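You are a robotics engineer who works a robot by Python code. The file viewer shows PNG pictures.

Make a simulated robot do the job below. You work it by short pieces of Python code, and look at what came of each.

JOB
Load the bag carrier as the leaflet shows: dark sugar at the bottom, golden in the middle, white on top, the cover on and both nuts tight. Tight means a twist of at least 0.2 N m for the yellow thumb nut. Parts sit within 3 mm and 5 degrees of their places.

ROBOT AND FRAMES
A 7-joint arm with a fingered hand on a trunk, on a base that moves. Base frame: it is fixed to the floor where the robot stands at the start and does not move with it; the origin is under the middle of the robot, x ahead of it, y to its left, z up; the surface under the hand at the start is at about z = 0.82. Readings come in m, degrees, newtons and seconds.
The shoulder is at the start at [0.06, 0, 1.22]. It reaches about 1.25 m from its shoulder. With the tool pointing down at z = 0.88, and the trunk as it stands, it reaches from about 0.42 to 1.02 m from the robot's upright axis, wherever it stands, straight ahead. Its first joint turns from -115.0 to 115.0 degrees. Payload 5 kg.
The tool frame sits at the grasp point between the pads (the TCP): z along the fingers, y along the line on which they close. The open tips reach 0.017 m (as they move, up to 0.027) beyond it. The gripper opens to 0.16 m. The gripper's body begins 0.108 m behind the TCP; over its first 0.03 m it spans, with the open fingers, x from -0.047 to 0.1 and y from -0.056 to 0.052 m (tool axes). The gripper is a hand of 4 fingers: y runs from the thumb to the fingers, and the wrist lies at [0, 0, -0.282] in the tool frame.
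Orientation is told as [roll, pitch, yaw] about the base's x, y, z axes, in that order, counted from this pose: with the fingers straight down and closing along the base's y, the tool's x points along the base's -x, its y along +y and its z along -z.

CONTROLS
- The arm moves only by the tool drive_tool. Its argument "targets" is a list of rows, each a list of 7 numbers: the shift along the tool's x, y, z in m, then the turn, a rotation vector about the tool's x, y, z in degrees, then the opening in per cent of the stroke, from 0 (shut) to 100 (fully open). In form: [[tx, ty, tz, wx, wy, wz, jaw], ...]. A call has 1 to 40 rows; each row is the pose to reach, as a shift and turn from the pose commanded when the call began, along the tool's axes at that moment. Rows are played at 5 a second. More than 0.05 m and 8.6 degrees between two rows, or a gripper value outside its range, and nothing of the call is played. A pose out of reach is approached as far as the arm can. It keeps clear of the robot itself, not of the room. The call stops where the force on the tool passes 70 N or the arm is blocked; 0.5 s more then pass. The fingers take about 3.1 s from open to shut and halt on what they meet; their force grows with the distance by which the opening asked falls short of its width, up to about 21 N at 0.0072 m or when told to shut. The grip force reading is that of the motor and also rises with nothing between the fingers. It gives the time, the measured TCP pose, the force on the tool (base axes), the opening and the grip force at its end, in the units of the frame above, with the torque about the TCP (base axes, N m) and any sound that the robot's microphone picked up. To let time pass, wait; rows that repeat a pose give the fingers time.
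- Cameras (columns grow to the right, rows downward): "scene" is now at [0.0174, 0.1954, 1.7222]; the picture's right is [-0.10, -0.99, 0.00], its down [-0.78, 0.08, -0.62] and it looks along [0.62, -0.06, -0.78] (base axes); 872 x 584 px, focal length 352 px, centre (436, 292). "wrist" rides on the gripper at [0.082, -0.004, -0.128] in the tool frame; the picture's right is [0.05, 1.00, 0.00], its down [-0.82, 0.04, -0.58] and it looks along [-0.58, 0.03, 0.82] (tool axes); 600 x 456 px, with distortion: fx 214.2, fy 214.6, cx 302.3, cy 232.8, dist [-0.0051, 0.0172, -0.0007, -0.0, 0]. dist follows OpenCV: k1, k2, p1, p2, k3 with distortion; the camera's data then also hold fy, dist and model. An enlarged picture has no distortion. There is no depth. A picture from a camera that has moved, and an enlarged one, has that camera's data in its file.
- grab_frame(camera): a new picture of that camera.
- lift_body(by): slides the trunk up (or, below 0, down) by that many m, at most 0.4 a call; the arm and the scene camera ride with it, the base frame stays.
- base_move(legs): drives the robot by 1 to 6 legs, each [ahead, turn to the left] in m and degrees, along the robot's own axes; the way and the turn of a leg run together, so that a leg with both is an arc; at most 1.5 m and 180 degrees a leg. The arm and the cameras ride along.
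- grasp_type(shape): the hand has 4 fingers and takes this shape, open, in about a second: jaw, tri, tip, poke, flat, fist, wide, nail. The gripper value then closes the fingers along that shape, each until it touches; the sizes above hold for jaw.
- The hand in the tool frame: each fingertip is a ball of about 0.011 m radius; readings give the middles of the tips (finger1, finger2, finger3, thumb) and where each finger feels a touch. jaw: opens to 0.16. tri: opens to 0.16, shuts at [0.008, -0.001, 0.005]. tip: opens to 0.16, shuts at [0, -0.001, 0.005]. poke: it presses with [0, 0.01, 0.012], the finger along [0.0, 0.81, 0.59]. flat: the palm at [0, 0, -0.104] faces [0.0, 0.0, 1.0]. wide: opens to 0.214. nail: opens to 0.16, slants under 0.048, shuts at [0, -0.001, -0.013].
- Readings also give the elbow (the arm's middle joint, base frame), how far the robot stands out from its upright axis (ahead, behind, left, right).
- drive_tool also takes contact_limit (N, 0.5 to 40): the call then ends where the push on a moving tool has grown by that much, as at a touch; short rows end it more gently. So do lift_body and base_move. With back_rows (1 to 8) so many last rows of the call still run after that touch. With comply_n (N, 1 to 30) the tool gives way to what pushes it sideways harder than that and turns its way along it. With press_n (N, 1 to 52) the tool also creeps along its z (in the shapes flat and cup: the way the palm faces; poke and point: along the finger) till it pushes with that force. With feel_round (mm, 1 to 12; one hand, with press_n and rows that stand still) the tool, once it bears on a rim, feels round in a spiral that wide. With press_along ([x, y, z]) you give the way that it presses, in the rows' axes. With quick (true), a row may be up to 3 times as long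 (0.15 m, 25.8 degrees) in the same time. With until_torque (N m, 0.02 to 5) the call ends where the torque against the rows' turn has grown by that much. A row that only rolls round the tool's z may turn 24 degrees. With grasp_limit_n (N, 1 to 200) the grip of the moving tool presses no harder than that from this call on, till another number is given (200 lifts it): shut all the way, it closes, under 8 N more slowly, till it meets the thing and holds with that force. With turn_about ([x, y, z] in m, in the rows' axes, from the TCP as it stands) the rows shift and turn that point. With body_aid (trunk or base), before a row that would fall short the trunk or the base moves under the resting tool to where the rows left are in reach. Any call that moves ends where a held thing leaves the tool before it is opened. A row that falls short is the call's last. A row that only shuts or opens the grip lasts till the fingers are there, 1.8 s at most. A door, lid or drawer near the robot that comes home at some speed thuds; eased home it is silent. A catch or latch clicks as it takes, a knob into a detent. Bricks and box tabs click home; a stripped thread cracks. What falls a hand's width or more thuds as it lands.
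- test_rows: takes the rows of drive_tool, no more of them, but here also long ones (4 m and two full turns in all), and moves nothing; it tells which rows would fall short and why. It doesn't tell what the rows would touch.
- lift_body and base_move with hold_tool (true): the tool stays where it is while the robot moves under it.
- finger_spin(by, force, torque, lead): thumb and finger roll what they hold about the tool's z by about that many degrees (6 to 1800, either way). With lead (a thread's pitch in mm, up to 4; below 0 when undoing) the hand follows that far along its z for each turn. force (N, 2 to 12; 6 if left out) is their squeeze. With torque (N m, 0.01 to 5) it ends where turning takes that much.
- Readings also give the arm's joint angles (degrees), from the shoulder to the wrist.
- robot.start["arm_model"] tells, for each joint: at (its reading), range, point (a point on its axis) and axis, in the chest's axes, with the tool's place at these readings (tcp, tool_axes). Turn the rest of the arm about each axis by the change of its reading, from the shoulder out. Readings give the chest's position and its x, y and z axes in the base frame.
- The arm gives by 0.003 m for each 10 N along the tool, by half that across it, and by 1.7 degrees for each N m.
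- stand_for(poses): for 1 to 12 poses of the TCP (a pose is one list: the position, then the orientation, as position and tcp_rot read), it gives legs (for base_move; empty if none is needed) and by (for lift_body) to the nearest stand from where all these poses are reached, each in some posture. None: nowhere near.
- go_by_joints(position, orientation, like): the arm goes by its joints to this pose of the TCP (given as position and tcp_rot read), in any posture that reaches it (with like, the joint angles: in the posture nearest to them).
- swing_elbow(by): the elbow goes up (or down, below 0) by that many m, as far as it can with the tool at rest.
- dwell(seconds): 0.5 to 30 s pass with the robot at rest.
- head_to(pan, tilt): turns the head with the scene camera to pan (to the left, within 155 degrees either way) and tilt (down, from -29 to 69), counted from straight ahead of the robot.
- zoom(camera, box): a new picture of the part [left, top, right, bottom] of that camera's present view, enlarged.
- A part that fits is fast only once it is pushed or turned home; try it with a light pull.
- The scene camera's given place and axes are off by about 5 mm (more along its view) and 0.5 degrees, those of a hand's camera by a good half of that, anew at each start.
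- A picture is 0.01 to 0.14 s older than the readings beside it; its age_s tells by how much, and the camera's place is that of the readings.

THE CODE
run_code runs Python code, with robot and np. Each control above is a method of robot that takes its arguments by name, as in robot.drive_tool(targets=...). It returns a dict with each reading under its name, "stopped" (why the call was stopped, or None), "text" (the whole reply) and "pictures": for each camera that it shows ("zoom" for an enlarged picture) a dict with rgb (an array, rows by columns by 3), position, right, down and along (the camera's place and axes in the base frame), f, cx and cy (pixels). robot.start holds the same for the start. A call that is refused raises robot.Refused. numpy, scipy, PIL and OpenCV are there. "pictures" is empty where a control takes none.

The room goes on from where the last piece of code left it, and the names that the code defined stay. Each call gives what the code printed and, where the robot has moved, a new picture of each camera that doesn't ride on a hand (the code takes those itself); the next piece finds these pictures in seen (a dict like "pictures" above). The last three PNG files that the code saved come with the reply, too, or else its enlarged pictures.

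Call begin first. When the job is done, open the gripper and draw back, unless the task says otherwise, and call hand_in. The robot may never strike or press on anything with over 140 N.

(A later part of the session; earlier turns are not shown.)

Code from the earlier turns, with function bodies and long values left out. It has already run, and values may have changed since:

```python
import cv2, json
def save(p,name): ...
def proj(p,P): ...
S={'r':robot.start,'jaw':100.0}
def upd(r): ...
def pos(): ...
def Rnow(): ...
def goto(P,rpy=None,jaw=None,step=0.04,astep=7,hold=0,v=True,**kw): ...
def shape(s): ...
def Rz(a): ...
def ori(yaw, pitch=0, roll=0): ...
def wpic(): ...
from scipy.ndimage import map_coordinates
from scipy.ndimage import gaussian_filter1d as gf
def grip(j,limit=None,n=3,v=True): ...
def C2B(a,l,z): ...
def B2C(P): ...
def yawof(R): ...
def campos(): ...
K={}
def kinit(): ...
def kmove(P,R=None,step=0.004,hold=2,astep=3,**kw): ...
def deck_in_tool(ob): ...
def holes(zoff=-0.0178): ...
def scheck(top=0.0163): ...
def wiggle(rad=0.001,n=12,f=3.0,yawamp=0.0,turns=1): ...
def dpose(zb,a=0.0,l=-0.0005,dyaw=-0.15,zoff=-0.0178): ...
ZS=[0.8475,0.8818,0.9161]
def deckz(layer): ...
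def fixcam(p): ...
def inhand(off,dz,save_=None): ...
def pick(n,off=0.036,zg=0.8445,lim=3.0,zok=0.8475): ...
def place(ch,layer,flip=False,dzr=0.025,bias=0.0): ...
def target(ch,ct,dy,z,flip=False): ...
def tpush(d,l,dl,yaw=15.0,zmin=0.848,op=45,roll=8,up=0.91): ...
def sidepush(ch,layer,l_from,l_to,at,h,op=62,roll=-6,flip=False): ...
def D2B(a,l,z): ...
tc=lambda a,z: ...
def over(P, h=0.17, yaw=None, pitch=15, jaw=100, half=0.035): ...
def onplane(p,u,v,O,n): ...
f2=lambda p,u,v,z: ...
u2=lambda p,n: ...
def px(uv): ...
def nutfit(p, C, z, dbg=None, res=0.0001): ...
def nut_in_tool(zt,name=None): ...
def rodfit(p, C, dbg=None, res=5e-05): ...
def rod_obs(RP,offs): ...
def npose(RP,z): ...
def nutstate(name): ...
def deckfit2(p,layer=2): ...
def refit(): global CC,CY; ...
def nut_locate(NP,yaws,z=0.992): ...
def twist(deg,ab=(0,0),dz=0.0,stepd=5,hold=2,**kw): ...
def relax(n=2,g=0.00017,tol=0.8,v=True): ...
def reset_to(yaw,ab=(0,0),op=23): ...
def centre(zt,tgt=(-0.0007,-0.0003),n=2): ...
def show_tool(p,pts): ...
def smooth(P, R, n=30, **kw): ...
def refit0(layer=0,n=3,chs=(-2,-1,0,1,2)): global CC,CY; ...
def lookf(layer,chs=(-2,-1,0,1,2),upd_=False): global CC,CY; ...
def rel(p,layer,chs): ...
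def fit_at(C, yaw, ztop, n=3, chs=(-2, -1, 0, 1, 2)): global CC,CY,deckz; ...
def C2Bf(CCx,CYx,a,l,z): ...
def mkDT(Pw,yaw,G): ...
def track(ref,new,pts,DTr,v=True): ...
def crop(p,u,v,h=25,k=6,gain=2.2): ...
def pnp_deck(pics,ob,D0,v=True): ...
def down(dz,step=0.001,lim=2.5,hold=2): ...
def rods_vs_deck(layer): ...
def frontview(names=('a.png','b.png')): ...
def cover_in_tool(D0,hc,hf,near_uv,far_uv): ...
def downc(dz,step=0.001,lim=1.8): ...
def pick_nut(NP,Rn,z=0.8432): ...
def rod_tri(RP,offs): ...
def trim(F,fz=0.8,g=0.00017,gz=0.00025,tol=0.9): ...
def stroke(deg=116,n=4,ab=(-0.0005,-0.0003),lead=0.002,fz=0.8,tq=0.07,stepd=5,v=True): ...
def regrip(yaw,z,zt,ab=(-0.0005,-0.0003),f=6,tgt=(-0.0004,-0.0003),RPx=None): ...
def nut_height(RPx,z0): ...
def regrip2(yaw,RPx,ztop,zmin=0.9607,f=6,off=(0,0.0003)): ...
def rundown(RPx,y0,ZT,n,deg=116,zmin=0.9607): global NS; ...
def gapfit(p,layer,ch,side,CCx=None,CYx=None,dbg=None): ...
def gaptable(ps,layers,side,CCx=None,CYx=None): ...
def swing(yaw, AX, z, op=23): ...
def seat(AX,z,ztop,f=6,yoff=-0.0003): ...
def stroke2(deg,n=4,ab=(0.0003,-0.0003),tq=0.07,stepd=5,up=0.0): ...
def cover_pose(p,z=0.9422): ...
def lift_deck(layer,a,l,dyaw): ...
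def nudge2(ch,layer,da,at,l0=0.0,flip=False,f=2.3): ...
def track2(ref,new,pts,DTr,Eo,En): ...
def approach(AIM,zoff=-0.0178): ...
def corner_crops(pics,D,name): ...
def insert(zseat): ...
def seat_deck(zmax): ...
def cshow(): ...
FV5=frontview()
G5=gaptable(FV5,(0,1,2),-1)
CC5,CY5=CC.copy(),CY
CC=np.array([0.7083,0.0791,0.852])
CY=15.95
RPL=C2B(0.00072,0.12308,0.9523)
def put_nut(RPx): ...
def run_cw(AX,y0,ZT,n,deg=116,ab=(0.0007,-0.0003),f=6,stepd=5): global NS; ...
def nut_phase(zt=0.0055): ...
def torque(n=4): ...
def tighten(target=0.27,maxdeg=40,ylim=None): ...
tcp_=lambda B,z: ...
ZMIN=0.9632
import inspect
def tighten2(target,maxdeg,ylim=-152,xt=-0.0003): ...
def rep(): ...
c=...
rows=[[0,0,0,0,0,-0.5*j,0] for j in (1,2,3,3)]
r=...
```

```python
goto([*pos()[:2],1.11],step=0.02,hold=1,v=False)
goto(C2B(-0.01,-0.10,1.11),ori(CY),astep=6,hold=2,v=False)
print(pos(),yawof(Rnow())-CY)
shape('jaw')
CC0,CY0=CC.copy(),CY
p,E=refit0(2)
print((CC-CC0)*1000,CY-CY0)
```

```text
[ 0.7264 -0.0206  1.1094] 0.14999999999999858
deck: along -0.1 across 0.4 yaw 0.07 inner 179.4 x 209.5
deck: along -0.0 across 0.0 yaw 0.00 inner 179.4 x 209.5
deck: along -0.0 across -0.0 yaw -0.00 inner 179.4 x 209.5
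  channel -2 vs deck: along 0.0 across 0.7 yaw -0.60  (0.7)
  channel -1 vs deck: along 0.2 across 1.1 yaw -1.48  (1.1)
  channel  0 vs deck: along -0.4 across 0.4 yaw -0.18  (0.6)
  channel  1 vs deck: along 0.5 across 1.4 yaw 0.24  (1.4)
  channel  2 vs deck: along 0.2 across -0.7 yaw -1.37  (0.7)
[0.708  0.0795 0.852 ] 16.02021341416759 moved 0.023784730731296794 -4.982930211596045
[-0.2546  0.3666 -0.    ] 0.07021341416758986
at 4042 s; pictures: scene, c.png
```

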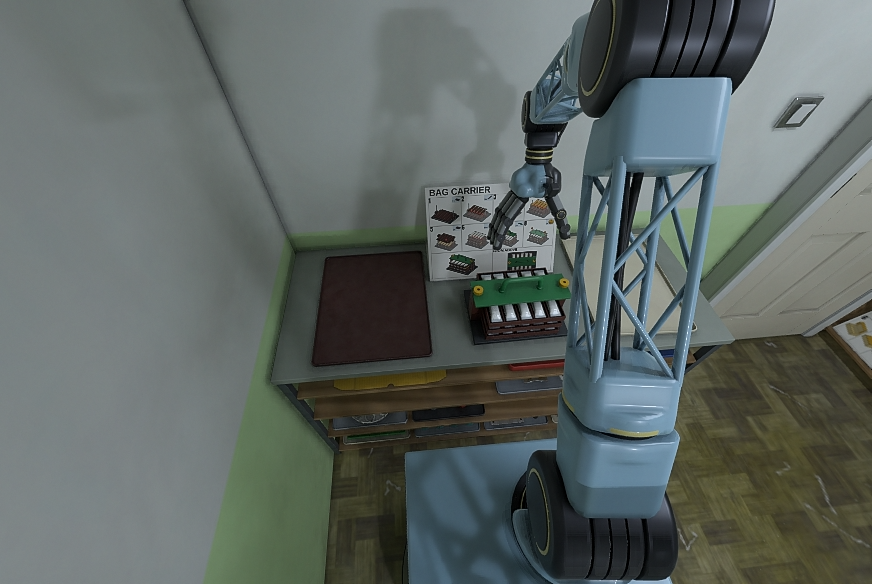

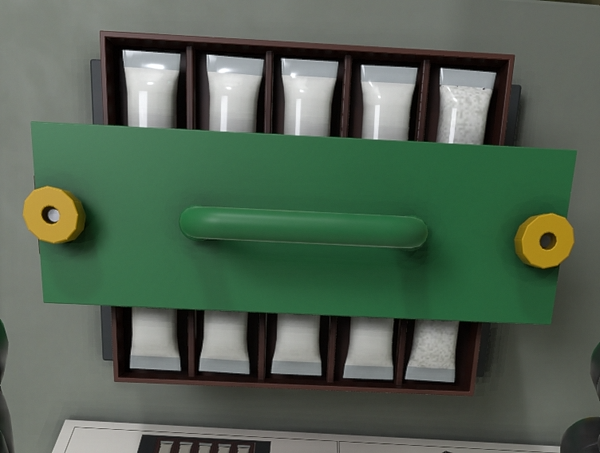

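```python
FV=frontview(); G6=gaptable(FV,(0,1,2),-1)
for L in (0,1,2):
    print(L,[np.round(G6[L,ch][:2]-G5[L,ch][:2],1).tolist() for ch in (-2,-1,0,1,2)])
```

```text
layer 0 -2: gap 5.4 lat -1.1 (w 30.0) | -1: gap 5.8 lat 1.1 (w 30.1) | 0: gap 5.6 lat 0.8 (w 30.0) | 1: gap 5.5 lat 0.5 (w 30.1) | 2: gap 5.9 lat 1.5 (w 30.0)
layer 1 -2: gap 5.8 lat -0.7 (w 30.0) | -1: gap 4.9 lat -1.4 (w 30.0) | 0: gap 5.9 lat 0.9 (w 30.0) | 1: gap 4.8 lat 2.1 (w 29.9) | 2: gap 5.0 lat 4.2 (w 30.0)
layer 2 -2: gap 6.1 lat 1.0 (w 29.9) | -1: gap 6.2 lat 3.0 (w 29.9) | 0: gap 5.7 lat 0.7 (w 30.0) | 1: gap 6.6 lat 1.4 (w 30.0) | 2: gap 6.2 lat 1.9 (w 30.0)
0 [[0.0, -0.4], [0.1, -0.1], [0.0, 0.2], [-0.0, 0.0], [-0.0, -0.3]]
1 [[-0.0, -1.8], [-0.0, -1.4], [-0.0, 0.4], [0.0, 1.8], [0.0, 2.4]]
2 [[-0.0, 0.0], [-0.0, 0.2], [-0.1, 0.1], [-0.1, 0.1], [-0.1, 0.0]]
at 4045 s; pictures: scene, a.png, b.png
```

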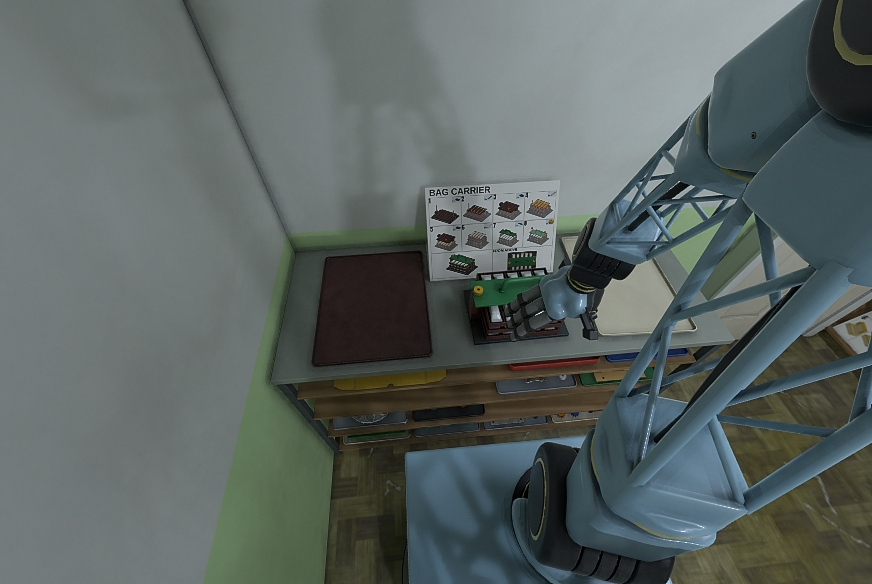

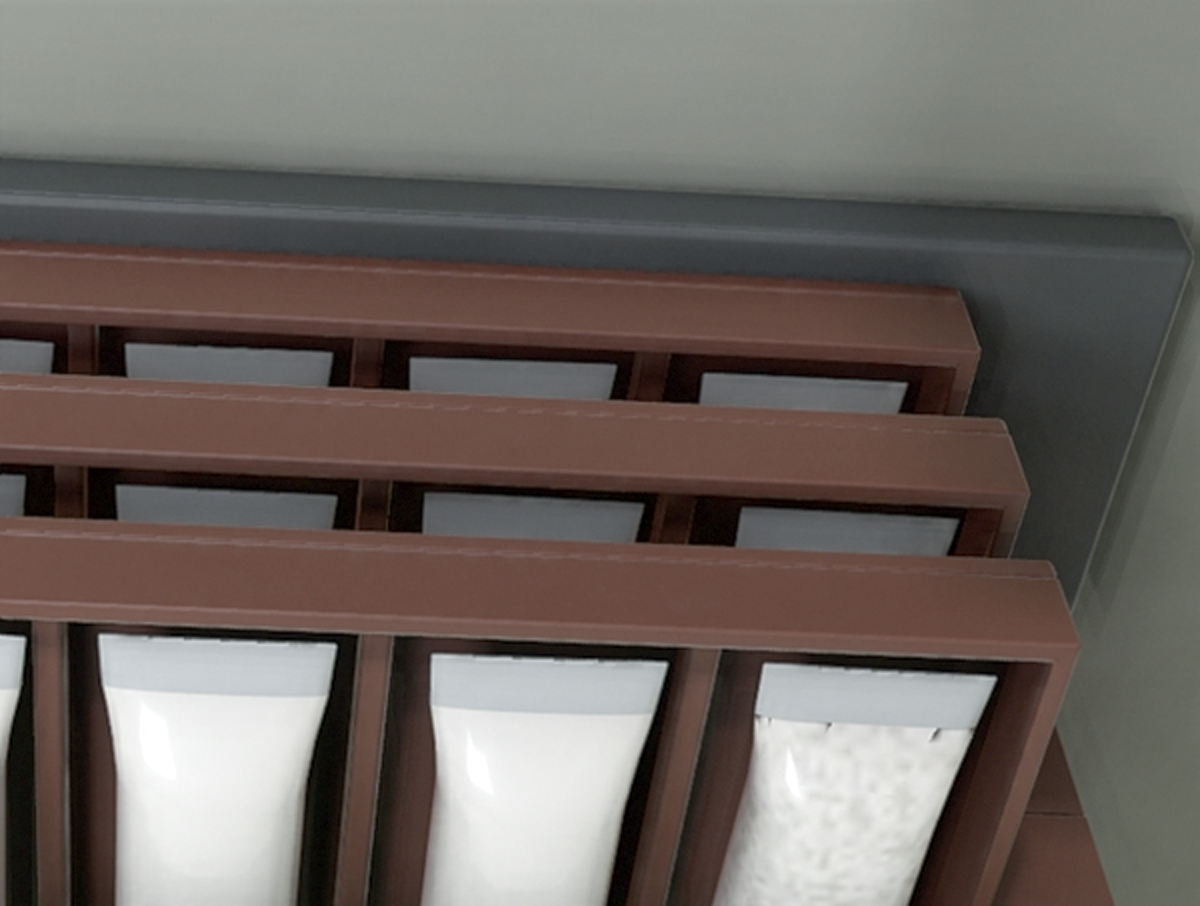

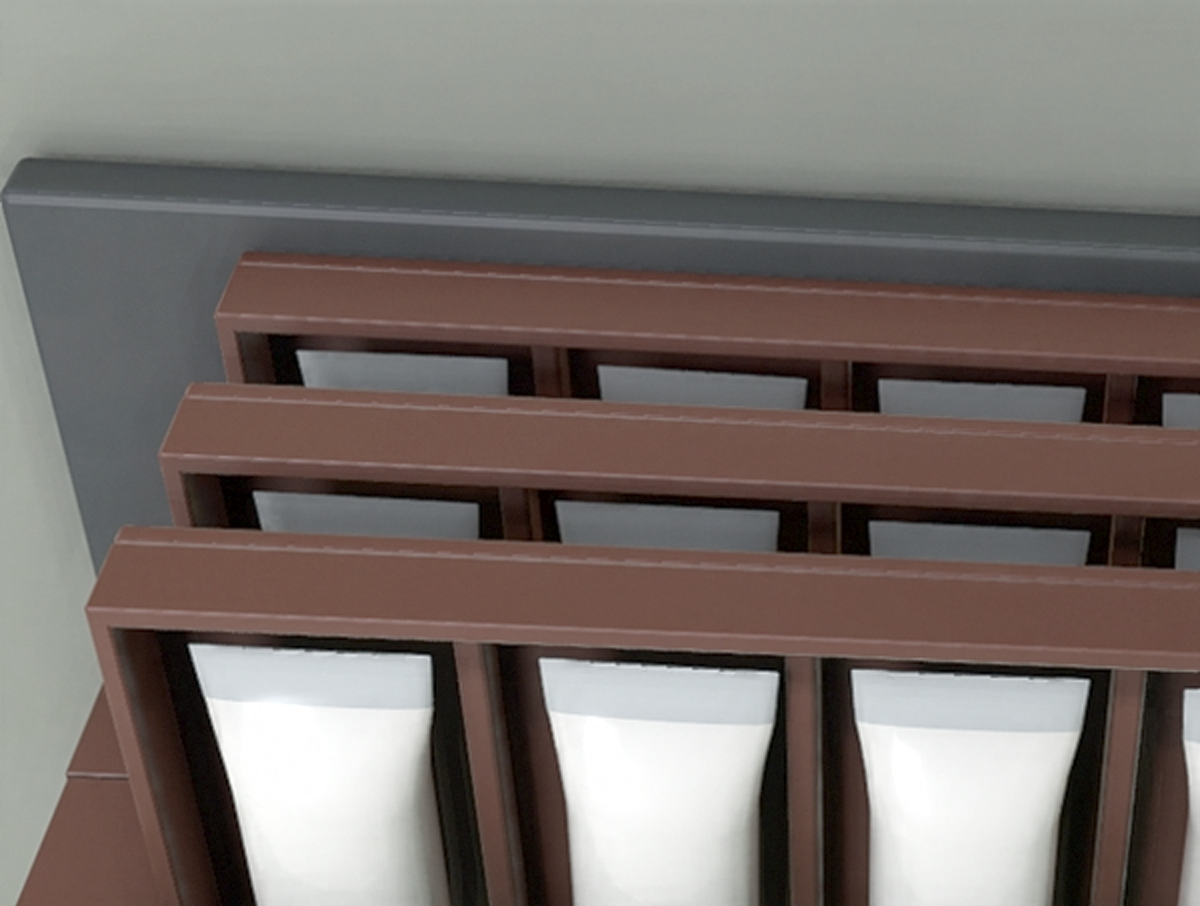

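```python
def ispic(v): return isinstance(v,dict) and 'rgb' in v
for k,v in list(globals().items()):
    if isinstance(v,(list,tuple)) and len(v)==2 and all(ispic(x) for x in v): print(k,[np.round(x['position'],4) for x in v],v[0]['f'])
print(ZS)
z1=robot.zoom(camera='scene',box=[420,175,570,285])
```

```text
zs [array([ 0.7646, -0.0935,  1.2285]), array([ 0.7646, -0.0935,  1.2285])] 631.4
rv [array([0.6734, 0.2169, 1.1583]), array([ 0.7602, -0.0135,  1.1578])] 1280.8
fv [array([0.424 , 0.0123, 1.1701]), array([0.424 , 0.0123, 1.1701])] 1279.5
FV1 [array([0.4262, 0.0089, 1.1727]), array([0.4262, 0.0089, 1.1727])] 1279.5
svs [array([0.0542, 0.2148, 1.7222]), array([0.054 , 0.2147, 1.7222])] 5636.7
FV2 [array([ 0.4325, -0.0029,  1.171 ]), array([ 0.4325, -0.0029,  1.171 ])] 1279.5
FV3 [array([ 0.4308, -0.0029,  1.1701]), array([ 0.4308, -0.0029,  1.1701])] 1279.5
FV4 [array([ 0.4338, -0.0027,  1.1693]), array([ 0.4338, -0.0027,  1.1693])] 1279.5
FV5 [array([ 0.4325, -0.0073,  1.1704]), array([ 0.4325, -0.0073,  1.1704])] 1279.5
FV [array([ 0.4331, -0.001 ,  1.1707]), array([ 0.4331, -0.001 ,  1.1707])] 1280.8
[0.8475, 0.8818, 0.9161]
at 4045 s; pictures: 5302_zoom.png
```

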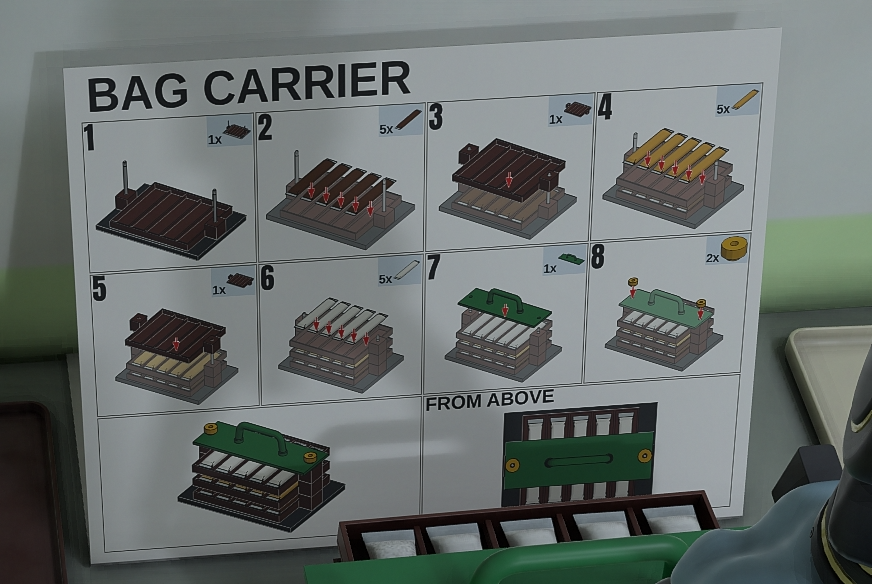

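```python
def abslat(p,layer,ch,side=-1,CCx=None,CYx=None):
    CCx=CC if CCx is None else CCx; CYx=CY if CYx is None else CYx
    f=cv2.GaussianBlur(p['rgb'].astype(np.float32),(0,0),0.5); blu=f[...,2]-0.5*f[...,0]
    def samp(img,A,L,z):
        A,L=np.broadcast_arrays(A,L); P=np.array([CCx[0],CCx[1],0])+(Rz(CYx)@np.stack([A.ravel(),L.ravel(),np.full(A.size,z)])).T; q=proj(p,P)
        return map_coordinates(img,[q[:,1],q[:,0]],order=1,cval=np.nan).reshape(A.shape)
    def peak(s,d):
        k=np.nanargmax(d); w=np.clip(d-0.5*d[k],0,None)*(abs(np.arange(len(d))-k)<10); return np.nansum(s*w)/np.nansum(w)
    l0=ch*0.0418; L=l0+np.arange(-0.009,0.009,0.0005)
    s=np.arange(0.079,0.0905,0.00005); end=peak(s,-np.gradient(gf(samp(blu,side*s[:,None],L[None],ZS[layer]).mean(1),3)))
    A=side*(end-np.arange(0.0006,0.002,0.0002)); t=np.arange(-0.0195,0.0195,0.00005)
    pr=np.gradient(gf(samp(blu,A[None],l0+t[:,None],ZS[layer]).mean(1),3)); lo=peak(t,pr*(t<0)); hi=peak(t,-pr*(t>0))
    return (lo+hi)/2*1000
def abstab(ps,CCx=None,CYx=None):
    return np.array([[np.mean([abslat(p,L,ch,-1,CCx,CYx) for p in ([ps[0]] if ch>0 else [ps[1]] if ch<0 else ps)]) for ch in (-2,-1,0,1,2)] for L in (0,1,2)])
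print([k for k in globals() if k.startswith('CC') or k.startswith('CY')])
A6=abstab(FV); print(A6.round(1))
try:
    A5=abstab(FV5,CC5,CY5)
except NameError:
    A5=abstab(FV5,CC0,CY0)
print(A5.round(1)); D=A6-A5; print((D-D.mean()).round(1),D.mean())
```

```text
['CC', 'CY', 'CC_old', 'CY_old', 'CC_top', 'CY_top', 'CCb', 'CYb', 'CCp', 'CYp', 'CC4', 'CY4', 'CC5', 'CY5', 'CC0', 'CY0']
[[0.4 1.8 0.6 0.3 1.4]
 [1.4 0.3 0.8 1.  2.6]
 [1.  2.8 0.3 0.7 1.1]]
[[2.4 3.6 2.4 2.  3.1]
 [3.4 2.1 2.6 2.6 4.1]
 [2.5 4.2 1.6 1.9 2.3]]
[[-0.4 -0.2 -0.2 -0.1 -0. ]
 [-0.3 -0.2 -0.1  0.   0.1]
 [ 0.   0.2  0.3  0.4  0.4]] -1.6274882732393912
at 4045 s; pictures: none, as the robot has not moved
```

```python
goto([*pos()[:2],1.15],step=0.03,hold=1,v=False)
r=goto([0.55,-0.22,1.17],ori(0,0),jaw=100,step=0.03,hold=3)
print(pos(),S['r']['grip_width'],S['r']['wrist_force'])
z=robot.zoom(camera='scene',box=[450,255,590,350])
z=robot.zoom(camera='scene',box=[260,160,740,480])
```

```text
t 4049.0 pos [0.5497, -0.221, 1.1716] rot [-0.2, 0.0, -0.3] F [0.1, -0.3, 0.1] T [0.01, 0.0, 0.02] w 0.1601 ff 0.1 stop None
    {'mean force': [0.33, -0.51, 0.51], "joints allow a turn about the tool's z of": [360.0, -50.0]}
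[ 0.5497 -0.221   1.1716] 0.1601 [0.1, -0.3, 0.1]
at 4049 s; pictures: scene, 5305_zoom.png, 5306_zoom.png
```

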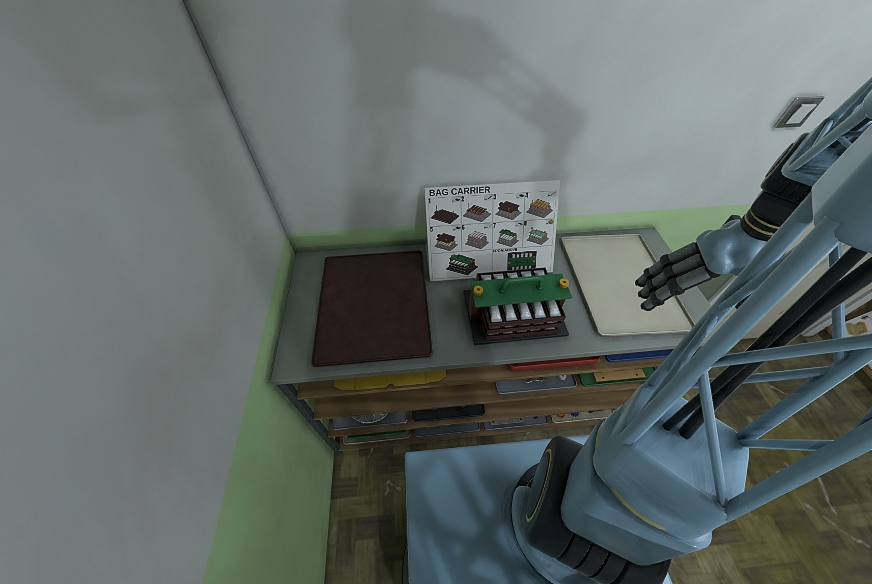

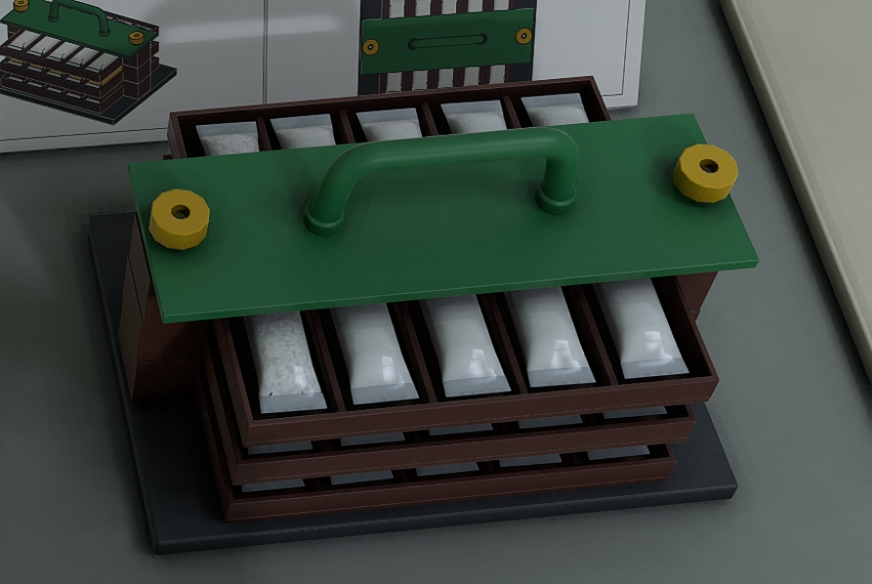

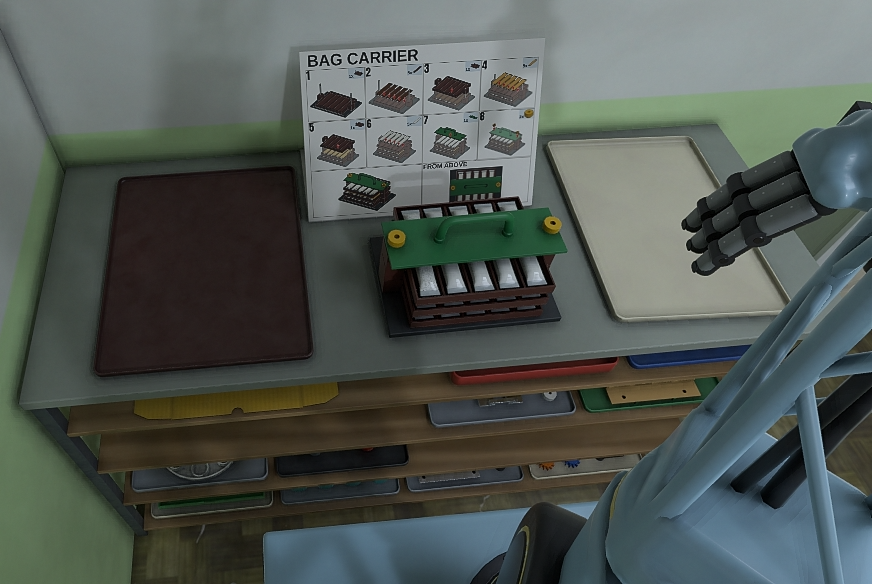

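```python
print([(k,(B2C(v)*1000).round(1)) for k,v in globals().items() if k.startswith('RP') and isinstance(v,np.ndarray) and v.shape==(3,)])
RL=C2B(0.0,0.125,0.9523); RPc=RL
shape('tip')
goto([0.62,0.0,1.15],ori(CY-35),jaw=60,step=0.03,astep=6,hold=0,v=False)
goto([*RL[:2],1.10],ori(CY-65),jaw=23,step=0.03,astep=6,hold=4,v=False)
while abs(S['r']['grip_width']-0.0368)>0.003: grip(23,n=1,v=False)
kinit(); r=kmove([*RL[:2],1.02],ori(CY-65),step=0.01,hold=1,contact_limit=3); print(r['stopped'],pos())
r=kmove([*RL[:2],ZMIN+0.012],step=0.005,hold=2,contact_limit=3); print(r['stopped'],pos(),S['r']['grip_width'])
print(nut_in_tool(K['P'][2]-0.9571))
save(wpic(),'a.png')
```

```text
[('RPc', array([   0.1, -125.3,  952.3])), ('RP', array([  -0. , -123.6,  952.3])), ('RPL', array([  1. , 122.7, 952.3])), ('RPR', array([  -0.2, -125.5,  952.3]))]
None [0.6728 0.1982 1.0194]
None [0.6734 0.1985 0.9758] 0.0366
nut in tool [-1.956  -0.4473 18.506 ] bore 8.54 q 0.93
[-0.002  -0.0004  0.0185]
at 4061 s; pictures: scene, a.png
```

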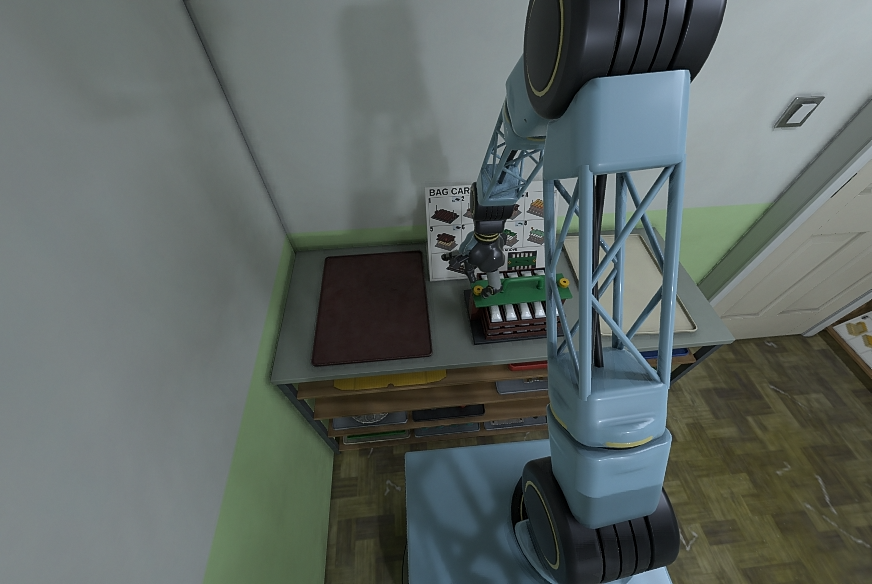

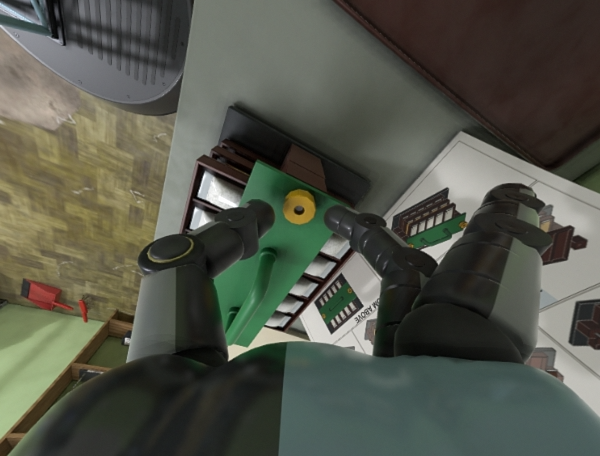

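```python
RL=RPL.copy(); RPc=RL
kmove([*RL[:2],ZMIN+0.010],step=0.002,hold=1,contact_limit=2)
kmove([*RL[:2],ZMIN+0.006],step=0.002,hold=1,contact_limit=2); r=kmove([*RL[:2],ZMIN+0.002],step=0.002,hold=1,contact_limit=2); assert not r['stopped']
r=kmove([*RL[:2],ZMIN],step=0.001,hold=2,contact_limit=2); assert not r['stopped'] and not r.get('touch')
Tn,c,Ft=rep(); assert abs(c[0])<0.003 and abs(c[1])<0.003
kinit()
r=kmove(np.r_[(K['P']+K['R']@np.array([c[0]*0.5+0.0003,c[1]+0.0001,0]))[:2],0.9624],step=0.0007,hold=2,contact_limit=2); print(r['stopped'],pos(),r.get('touch'),r.get('mean force'))
assert not r['stopped']
for f in (10,15,21):
    r=grip(0,f,n=3,v=False); print(r['grip_width'],r['mean force'],r.get('touch'))
Tn,c,Ft=rep()
if np.hypot(Ft[0],Ft[1])<4 and abs(c[0])<0.003:
    rows=[[0,0,0,0,0,1.5*j,0.0] for j in (1,2,3,4,5,6,7,7)]
    r=upd(robot.drive_tool(targets=rows,turn_about=[float(c[0]),float(c[1]),0.0],until_torque=0.27)); print(r['stopped'],r['wrist_torque'])
    Tn,c,Ft=rep()
```

```text
yaw -65.0 z 964.7 Tz 0.010 Tn 0.010 Ft [0.1 0.  0. ] w 0.0366 phase 25.5 abs 0.5 (0.01) nut [0.3 0.3] []
None [0.6757 0.1983 0.9632] None [0.09, -0.03, -0.04]
0.0238 [-0.23, -0.18, 0.12] [None, [0.0018, 0.0116, 0.006], None, [-0.0005, -0.0156, 0.0058]]
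0.0237 [-0.35, -0.66, 0.14] [None, [0.0016, 0.0122, 0.0062], None, [0.0001, -0.0156, 0.0052]]
0.0226 [-0.39, -1.07, -0.1] [None, [0.0005, 0.0119, 0.0058], None, [-0.0001, -0.0141, 0.006]]
yaw -65.1 z 963.0 Tz -0.065 Tn -0.066 Ft [-0.8 -1.3  0.1] w 0.0226 phase 25.5 abs 0.6 (0.01) nut [-0.1 -0.8] [[0.9, 12.7, 6.4], [0.2, -14.1, 5.8]]
None [0.02, 0.05, 0.17]
yaw -75.0 z 962.9 Tz 0.170 Tn 0.171 Ft [ 2.   0.5 -2.6] w 0.0227 phase 16.0 abs 1.0 (0.01) nut [-0.3 -0.6] [[-0.2, 11.2, 6.2], [-0.4, -13.6, 5.2]]
at 4081 s; pictures: scene, 5333_zoom.png, 5346_zoom.png, 5354_zoom.png
```

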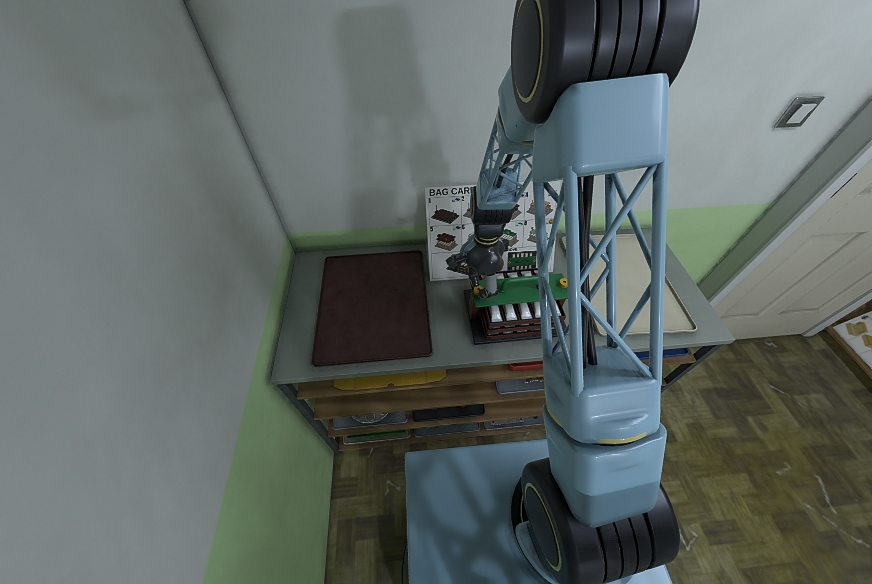

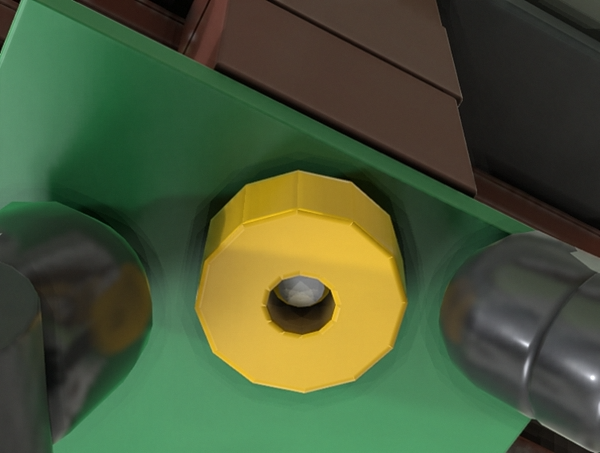

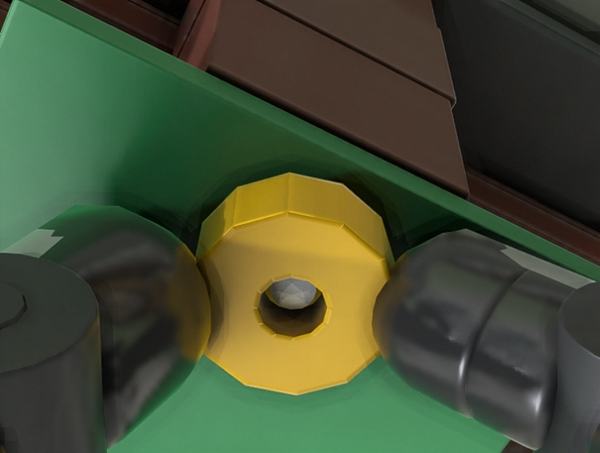

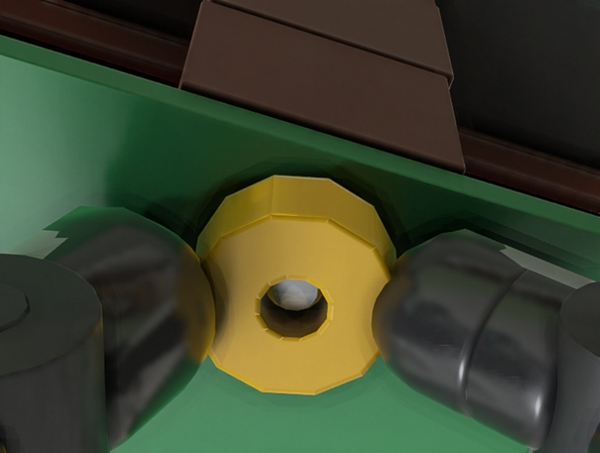

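```python
rows=[[0,0,0,0,0,1.5*j,0.0] for j in (1,2,3,4,4)]
r=upd(robot.drive_tool(targets=rows,turn_about=[float(c[0]),float(c[1]),0.0],until_torque=0.12)); print(r['stopped'],r['wrist_torque'])
Tn,c,Ft=rep()
```

```text
None [-0.03, 0.03, 0.21]
yaw -80.6 z 964.5 Tz 0.238 Tn 0.240 Ft [ 2.4  0.9 -1. ] w 0.0226 phase 10.8 abs 1.4 (0.01) nut [ 0.1 -0.7] [[-0.7, 11.5, 5.8], [1.0, -14.3, 6.0]]
at 4085 s; pictures: scene, 5363_zoom.png
```

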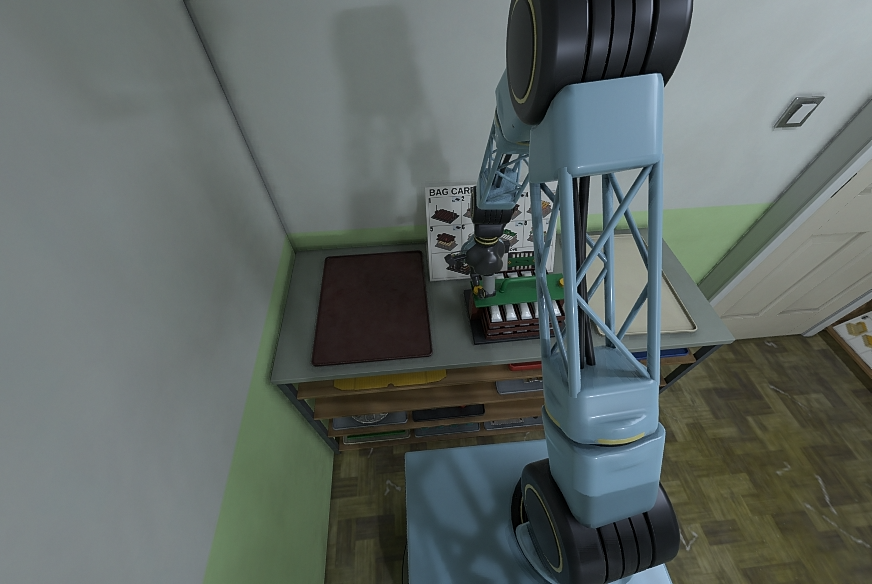

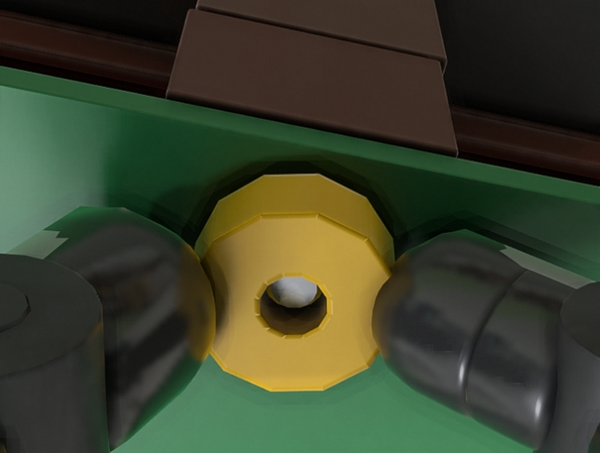

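```python
rows=[[0,0,0,0,0,-0.5*j,0] for j in (1,2,3,3)]
r=upd(robot.drive_tool(targets=rows,turn_about=[float(c[0]),float(c[1]),0.0])); print(r['wrist_torque'],r['wrist_force'])
r=grip(0,10,n=2,v=False)
r=upd(robot.drive_tool(targets=[[0,0,-0.0007,0,0,0,18.0],[0,0,-0.0015,0,0,0,23.0],[0,0,-0.002,0,0,0,23.0],[0,0,-0.002,0,0,0,23.0]],grasp_limit_n=6)); S['jaw']=23
while S['r']['grip_width']<23*0.0016-0.003: grip(23,n=1,v=False)
rep()
kinit(); r=kmove([*K['P'][:2],K['P'][2]+0.018],step=0.003,hold=0,contact_limit=3); assert not r['stopped']
r=kmove([*K['P'][:2],1.04],step=0.01,hold=1,contact_limit=3); assert not r['stopped']
goto([*pos()[:2],1.12],step=0.02,hold=1,v=False)
goto(C2B(-0.01,0.05,1.12),ori(CY),astep=6,hold=2,v=False)
shape('jaw')
CC0,CY0=CC.copy(),CY
p,E=refit0(2); print((CC-CC0)*1000,CY-CY0)
FV6=FV
FV=frontview(); G7=gaptable(FV,(0,1,2),-1)
D=abstab(FV)-A6; print((D-D.mean()).round(1))
print([[round(G7[L,ch][0]-G6[L,ch][0],1) for ch in (-2,-1,0,1,2)] for L in (0,1,2)])
goto([*pos()[:2],1.15],step=0.03,hold=1,v=False)
r=goto([0.55,-0.22,1.17],ori(0,0),jaw=100,step=0.03,hold=3)
z=robot.zoom(camera='scene',box=[450,255,590,350]); save(z['pictures']['zoom'],'d.png')
```

```text
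[0.02, 0.07, 0.17] [-0.1, 2.7, 2.5]
yaw -79.9 z 964.5 Tz 0.012 Tn 0.012 Ft [ 0.2  0.  -0.1] w 0.0389 phase 11.2 abs 1.2 (0.01) nut [0.2 0.3] []
deck: along 0.9 across 0.1 yaw 0.10 inner 178.9 x 208.9
deck: along -0.0 across 0.0 yaw 0.00 inner 178.9 x 208.8
deck: along 0.0 across -0.0 yaw 0.00 inner 178.9 x 208.8
  channel -2 vs deck: along 0.1 across 0.7 yaw -0.61  (0.7)
  channel -1 vs deck: along 0.2 across 1.1 yaw -1.46  (1.1)
  channel  0 vs deck: along -0.4 across 0.5 yaw -0.16  (0.6)
  channel  1 vs deck: along 0.5 across 1.4 yaw 0.23  (1.5)
  channel  2 vs deck: along 0.2 across -0.7 yaw -1.34  (0.7)
[0.7089 0.0798 0.852 ] 16.121377117609583 moved 0.023183888673085958 -4.881766508154051
[0.8278 0.314  0.    ] 0.1011637034419941
layer 0 -2: gap 5.4 lat -1.2 (w 30.0) | -1: gap 5.7 lat 1.1 (w 30.0) | 0: gap 5.6 lat 0.8 (w 30.0) | 1: gap 5.5 lat 1.0 (w 30.0) | 2: gap 5.9 lat 2.5 (w 30.1)
layer 1 -2: gap 5.8 lat -0.7 (w 29.9) | -1: gap 5.0 lat -1.4 (w 29.9) | 0: gap 5.9 lat 0.5 (w 29.9) | 1: gap 4.8 lat 2.1 (w 30.0) | 2: gap 5.0 lat 4.2 (w 30.0)
layer 2 -2: gap 6.1 lat 1.0 (w 29.9) | -1: gap 6.2 lat 2.9 (w 29.9) | 0: gap 5.7 lat 0.6 (w 29.9) | 1: gap 6.6 lat 1.4 (w 29.9) | 2: gap 6.2 lat 1.9 (w 29.9)
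[[ 0.2  0.1  0.  -0.  -0.1]
 [ 0.1  0.1 -0.  -0.1 -0.1]
 [ 0.1  0.  -0.1 -0.2 -0.2]]
[[np.float64(-0.0), np.float64(-0.0), np.float64(-0.0), np.float64(0.0), np.float64(0.0)], [np.float64(0.1), np.float64(0.0), np.float64(-0.0), np.float64(0.0), np.float64(0.0)], [np.float64(-0.0), np.float64(-0.0), np.float64(-0.0), np.float64(-0.0), np.float64(0.0)]]
t 4112.8 pos [0.5507, -0.2195, 1.1686] rot [0.2, 0.3, 0.1] F [-0.2, -0.5, 0.3] T [0.05, -0.02, 0.0] w 0.1595 ff 0.2 stop None
    {'mean force': [-0.52, -0.26, 0.5], "joints allow a turn about the tool's z of": [360.0, -50.0]}
at 4113 s; pictures: scene, a.png, b.png, d.png
```

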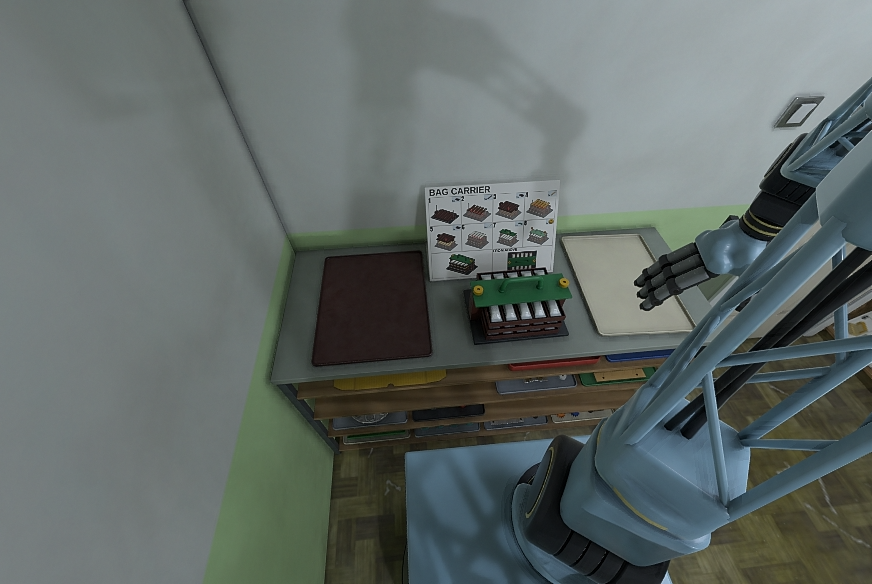

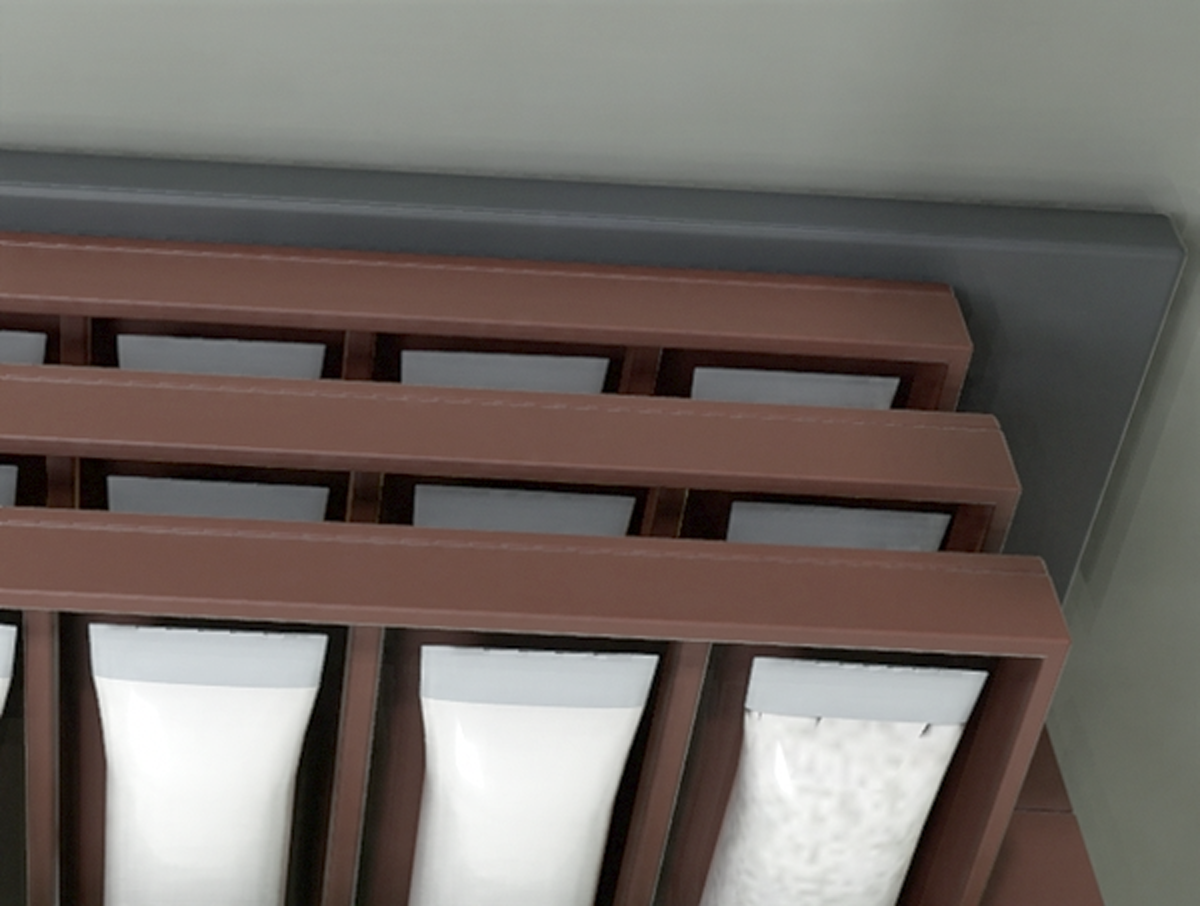

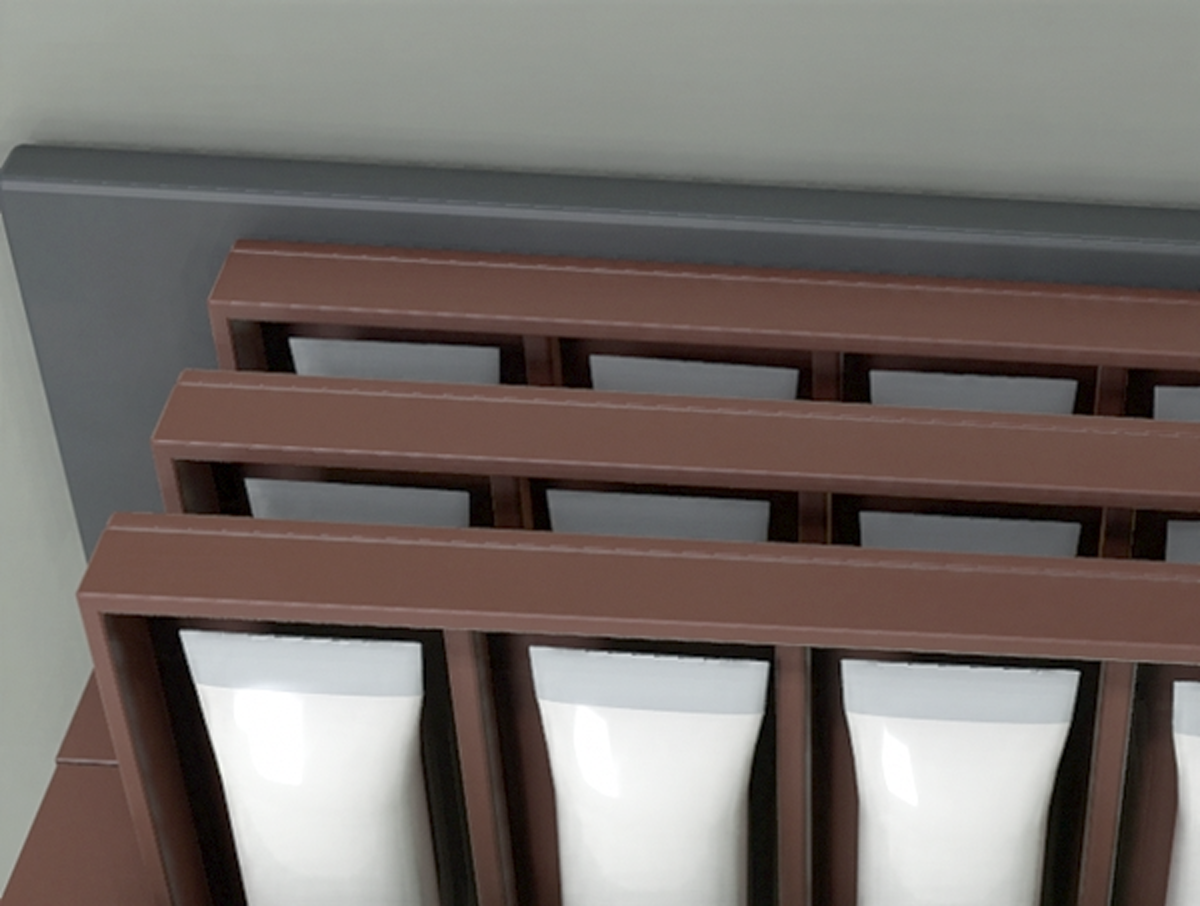

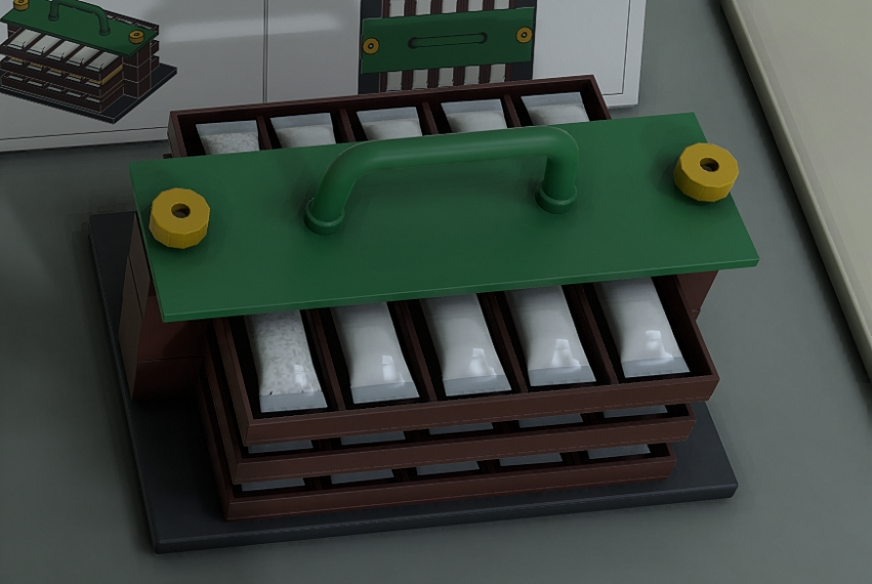

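Request:
hand_in()

```text
Handed in.
```

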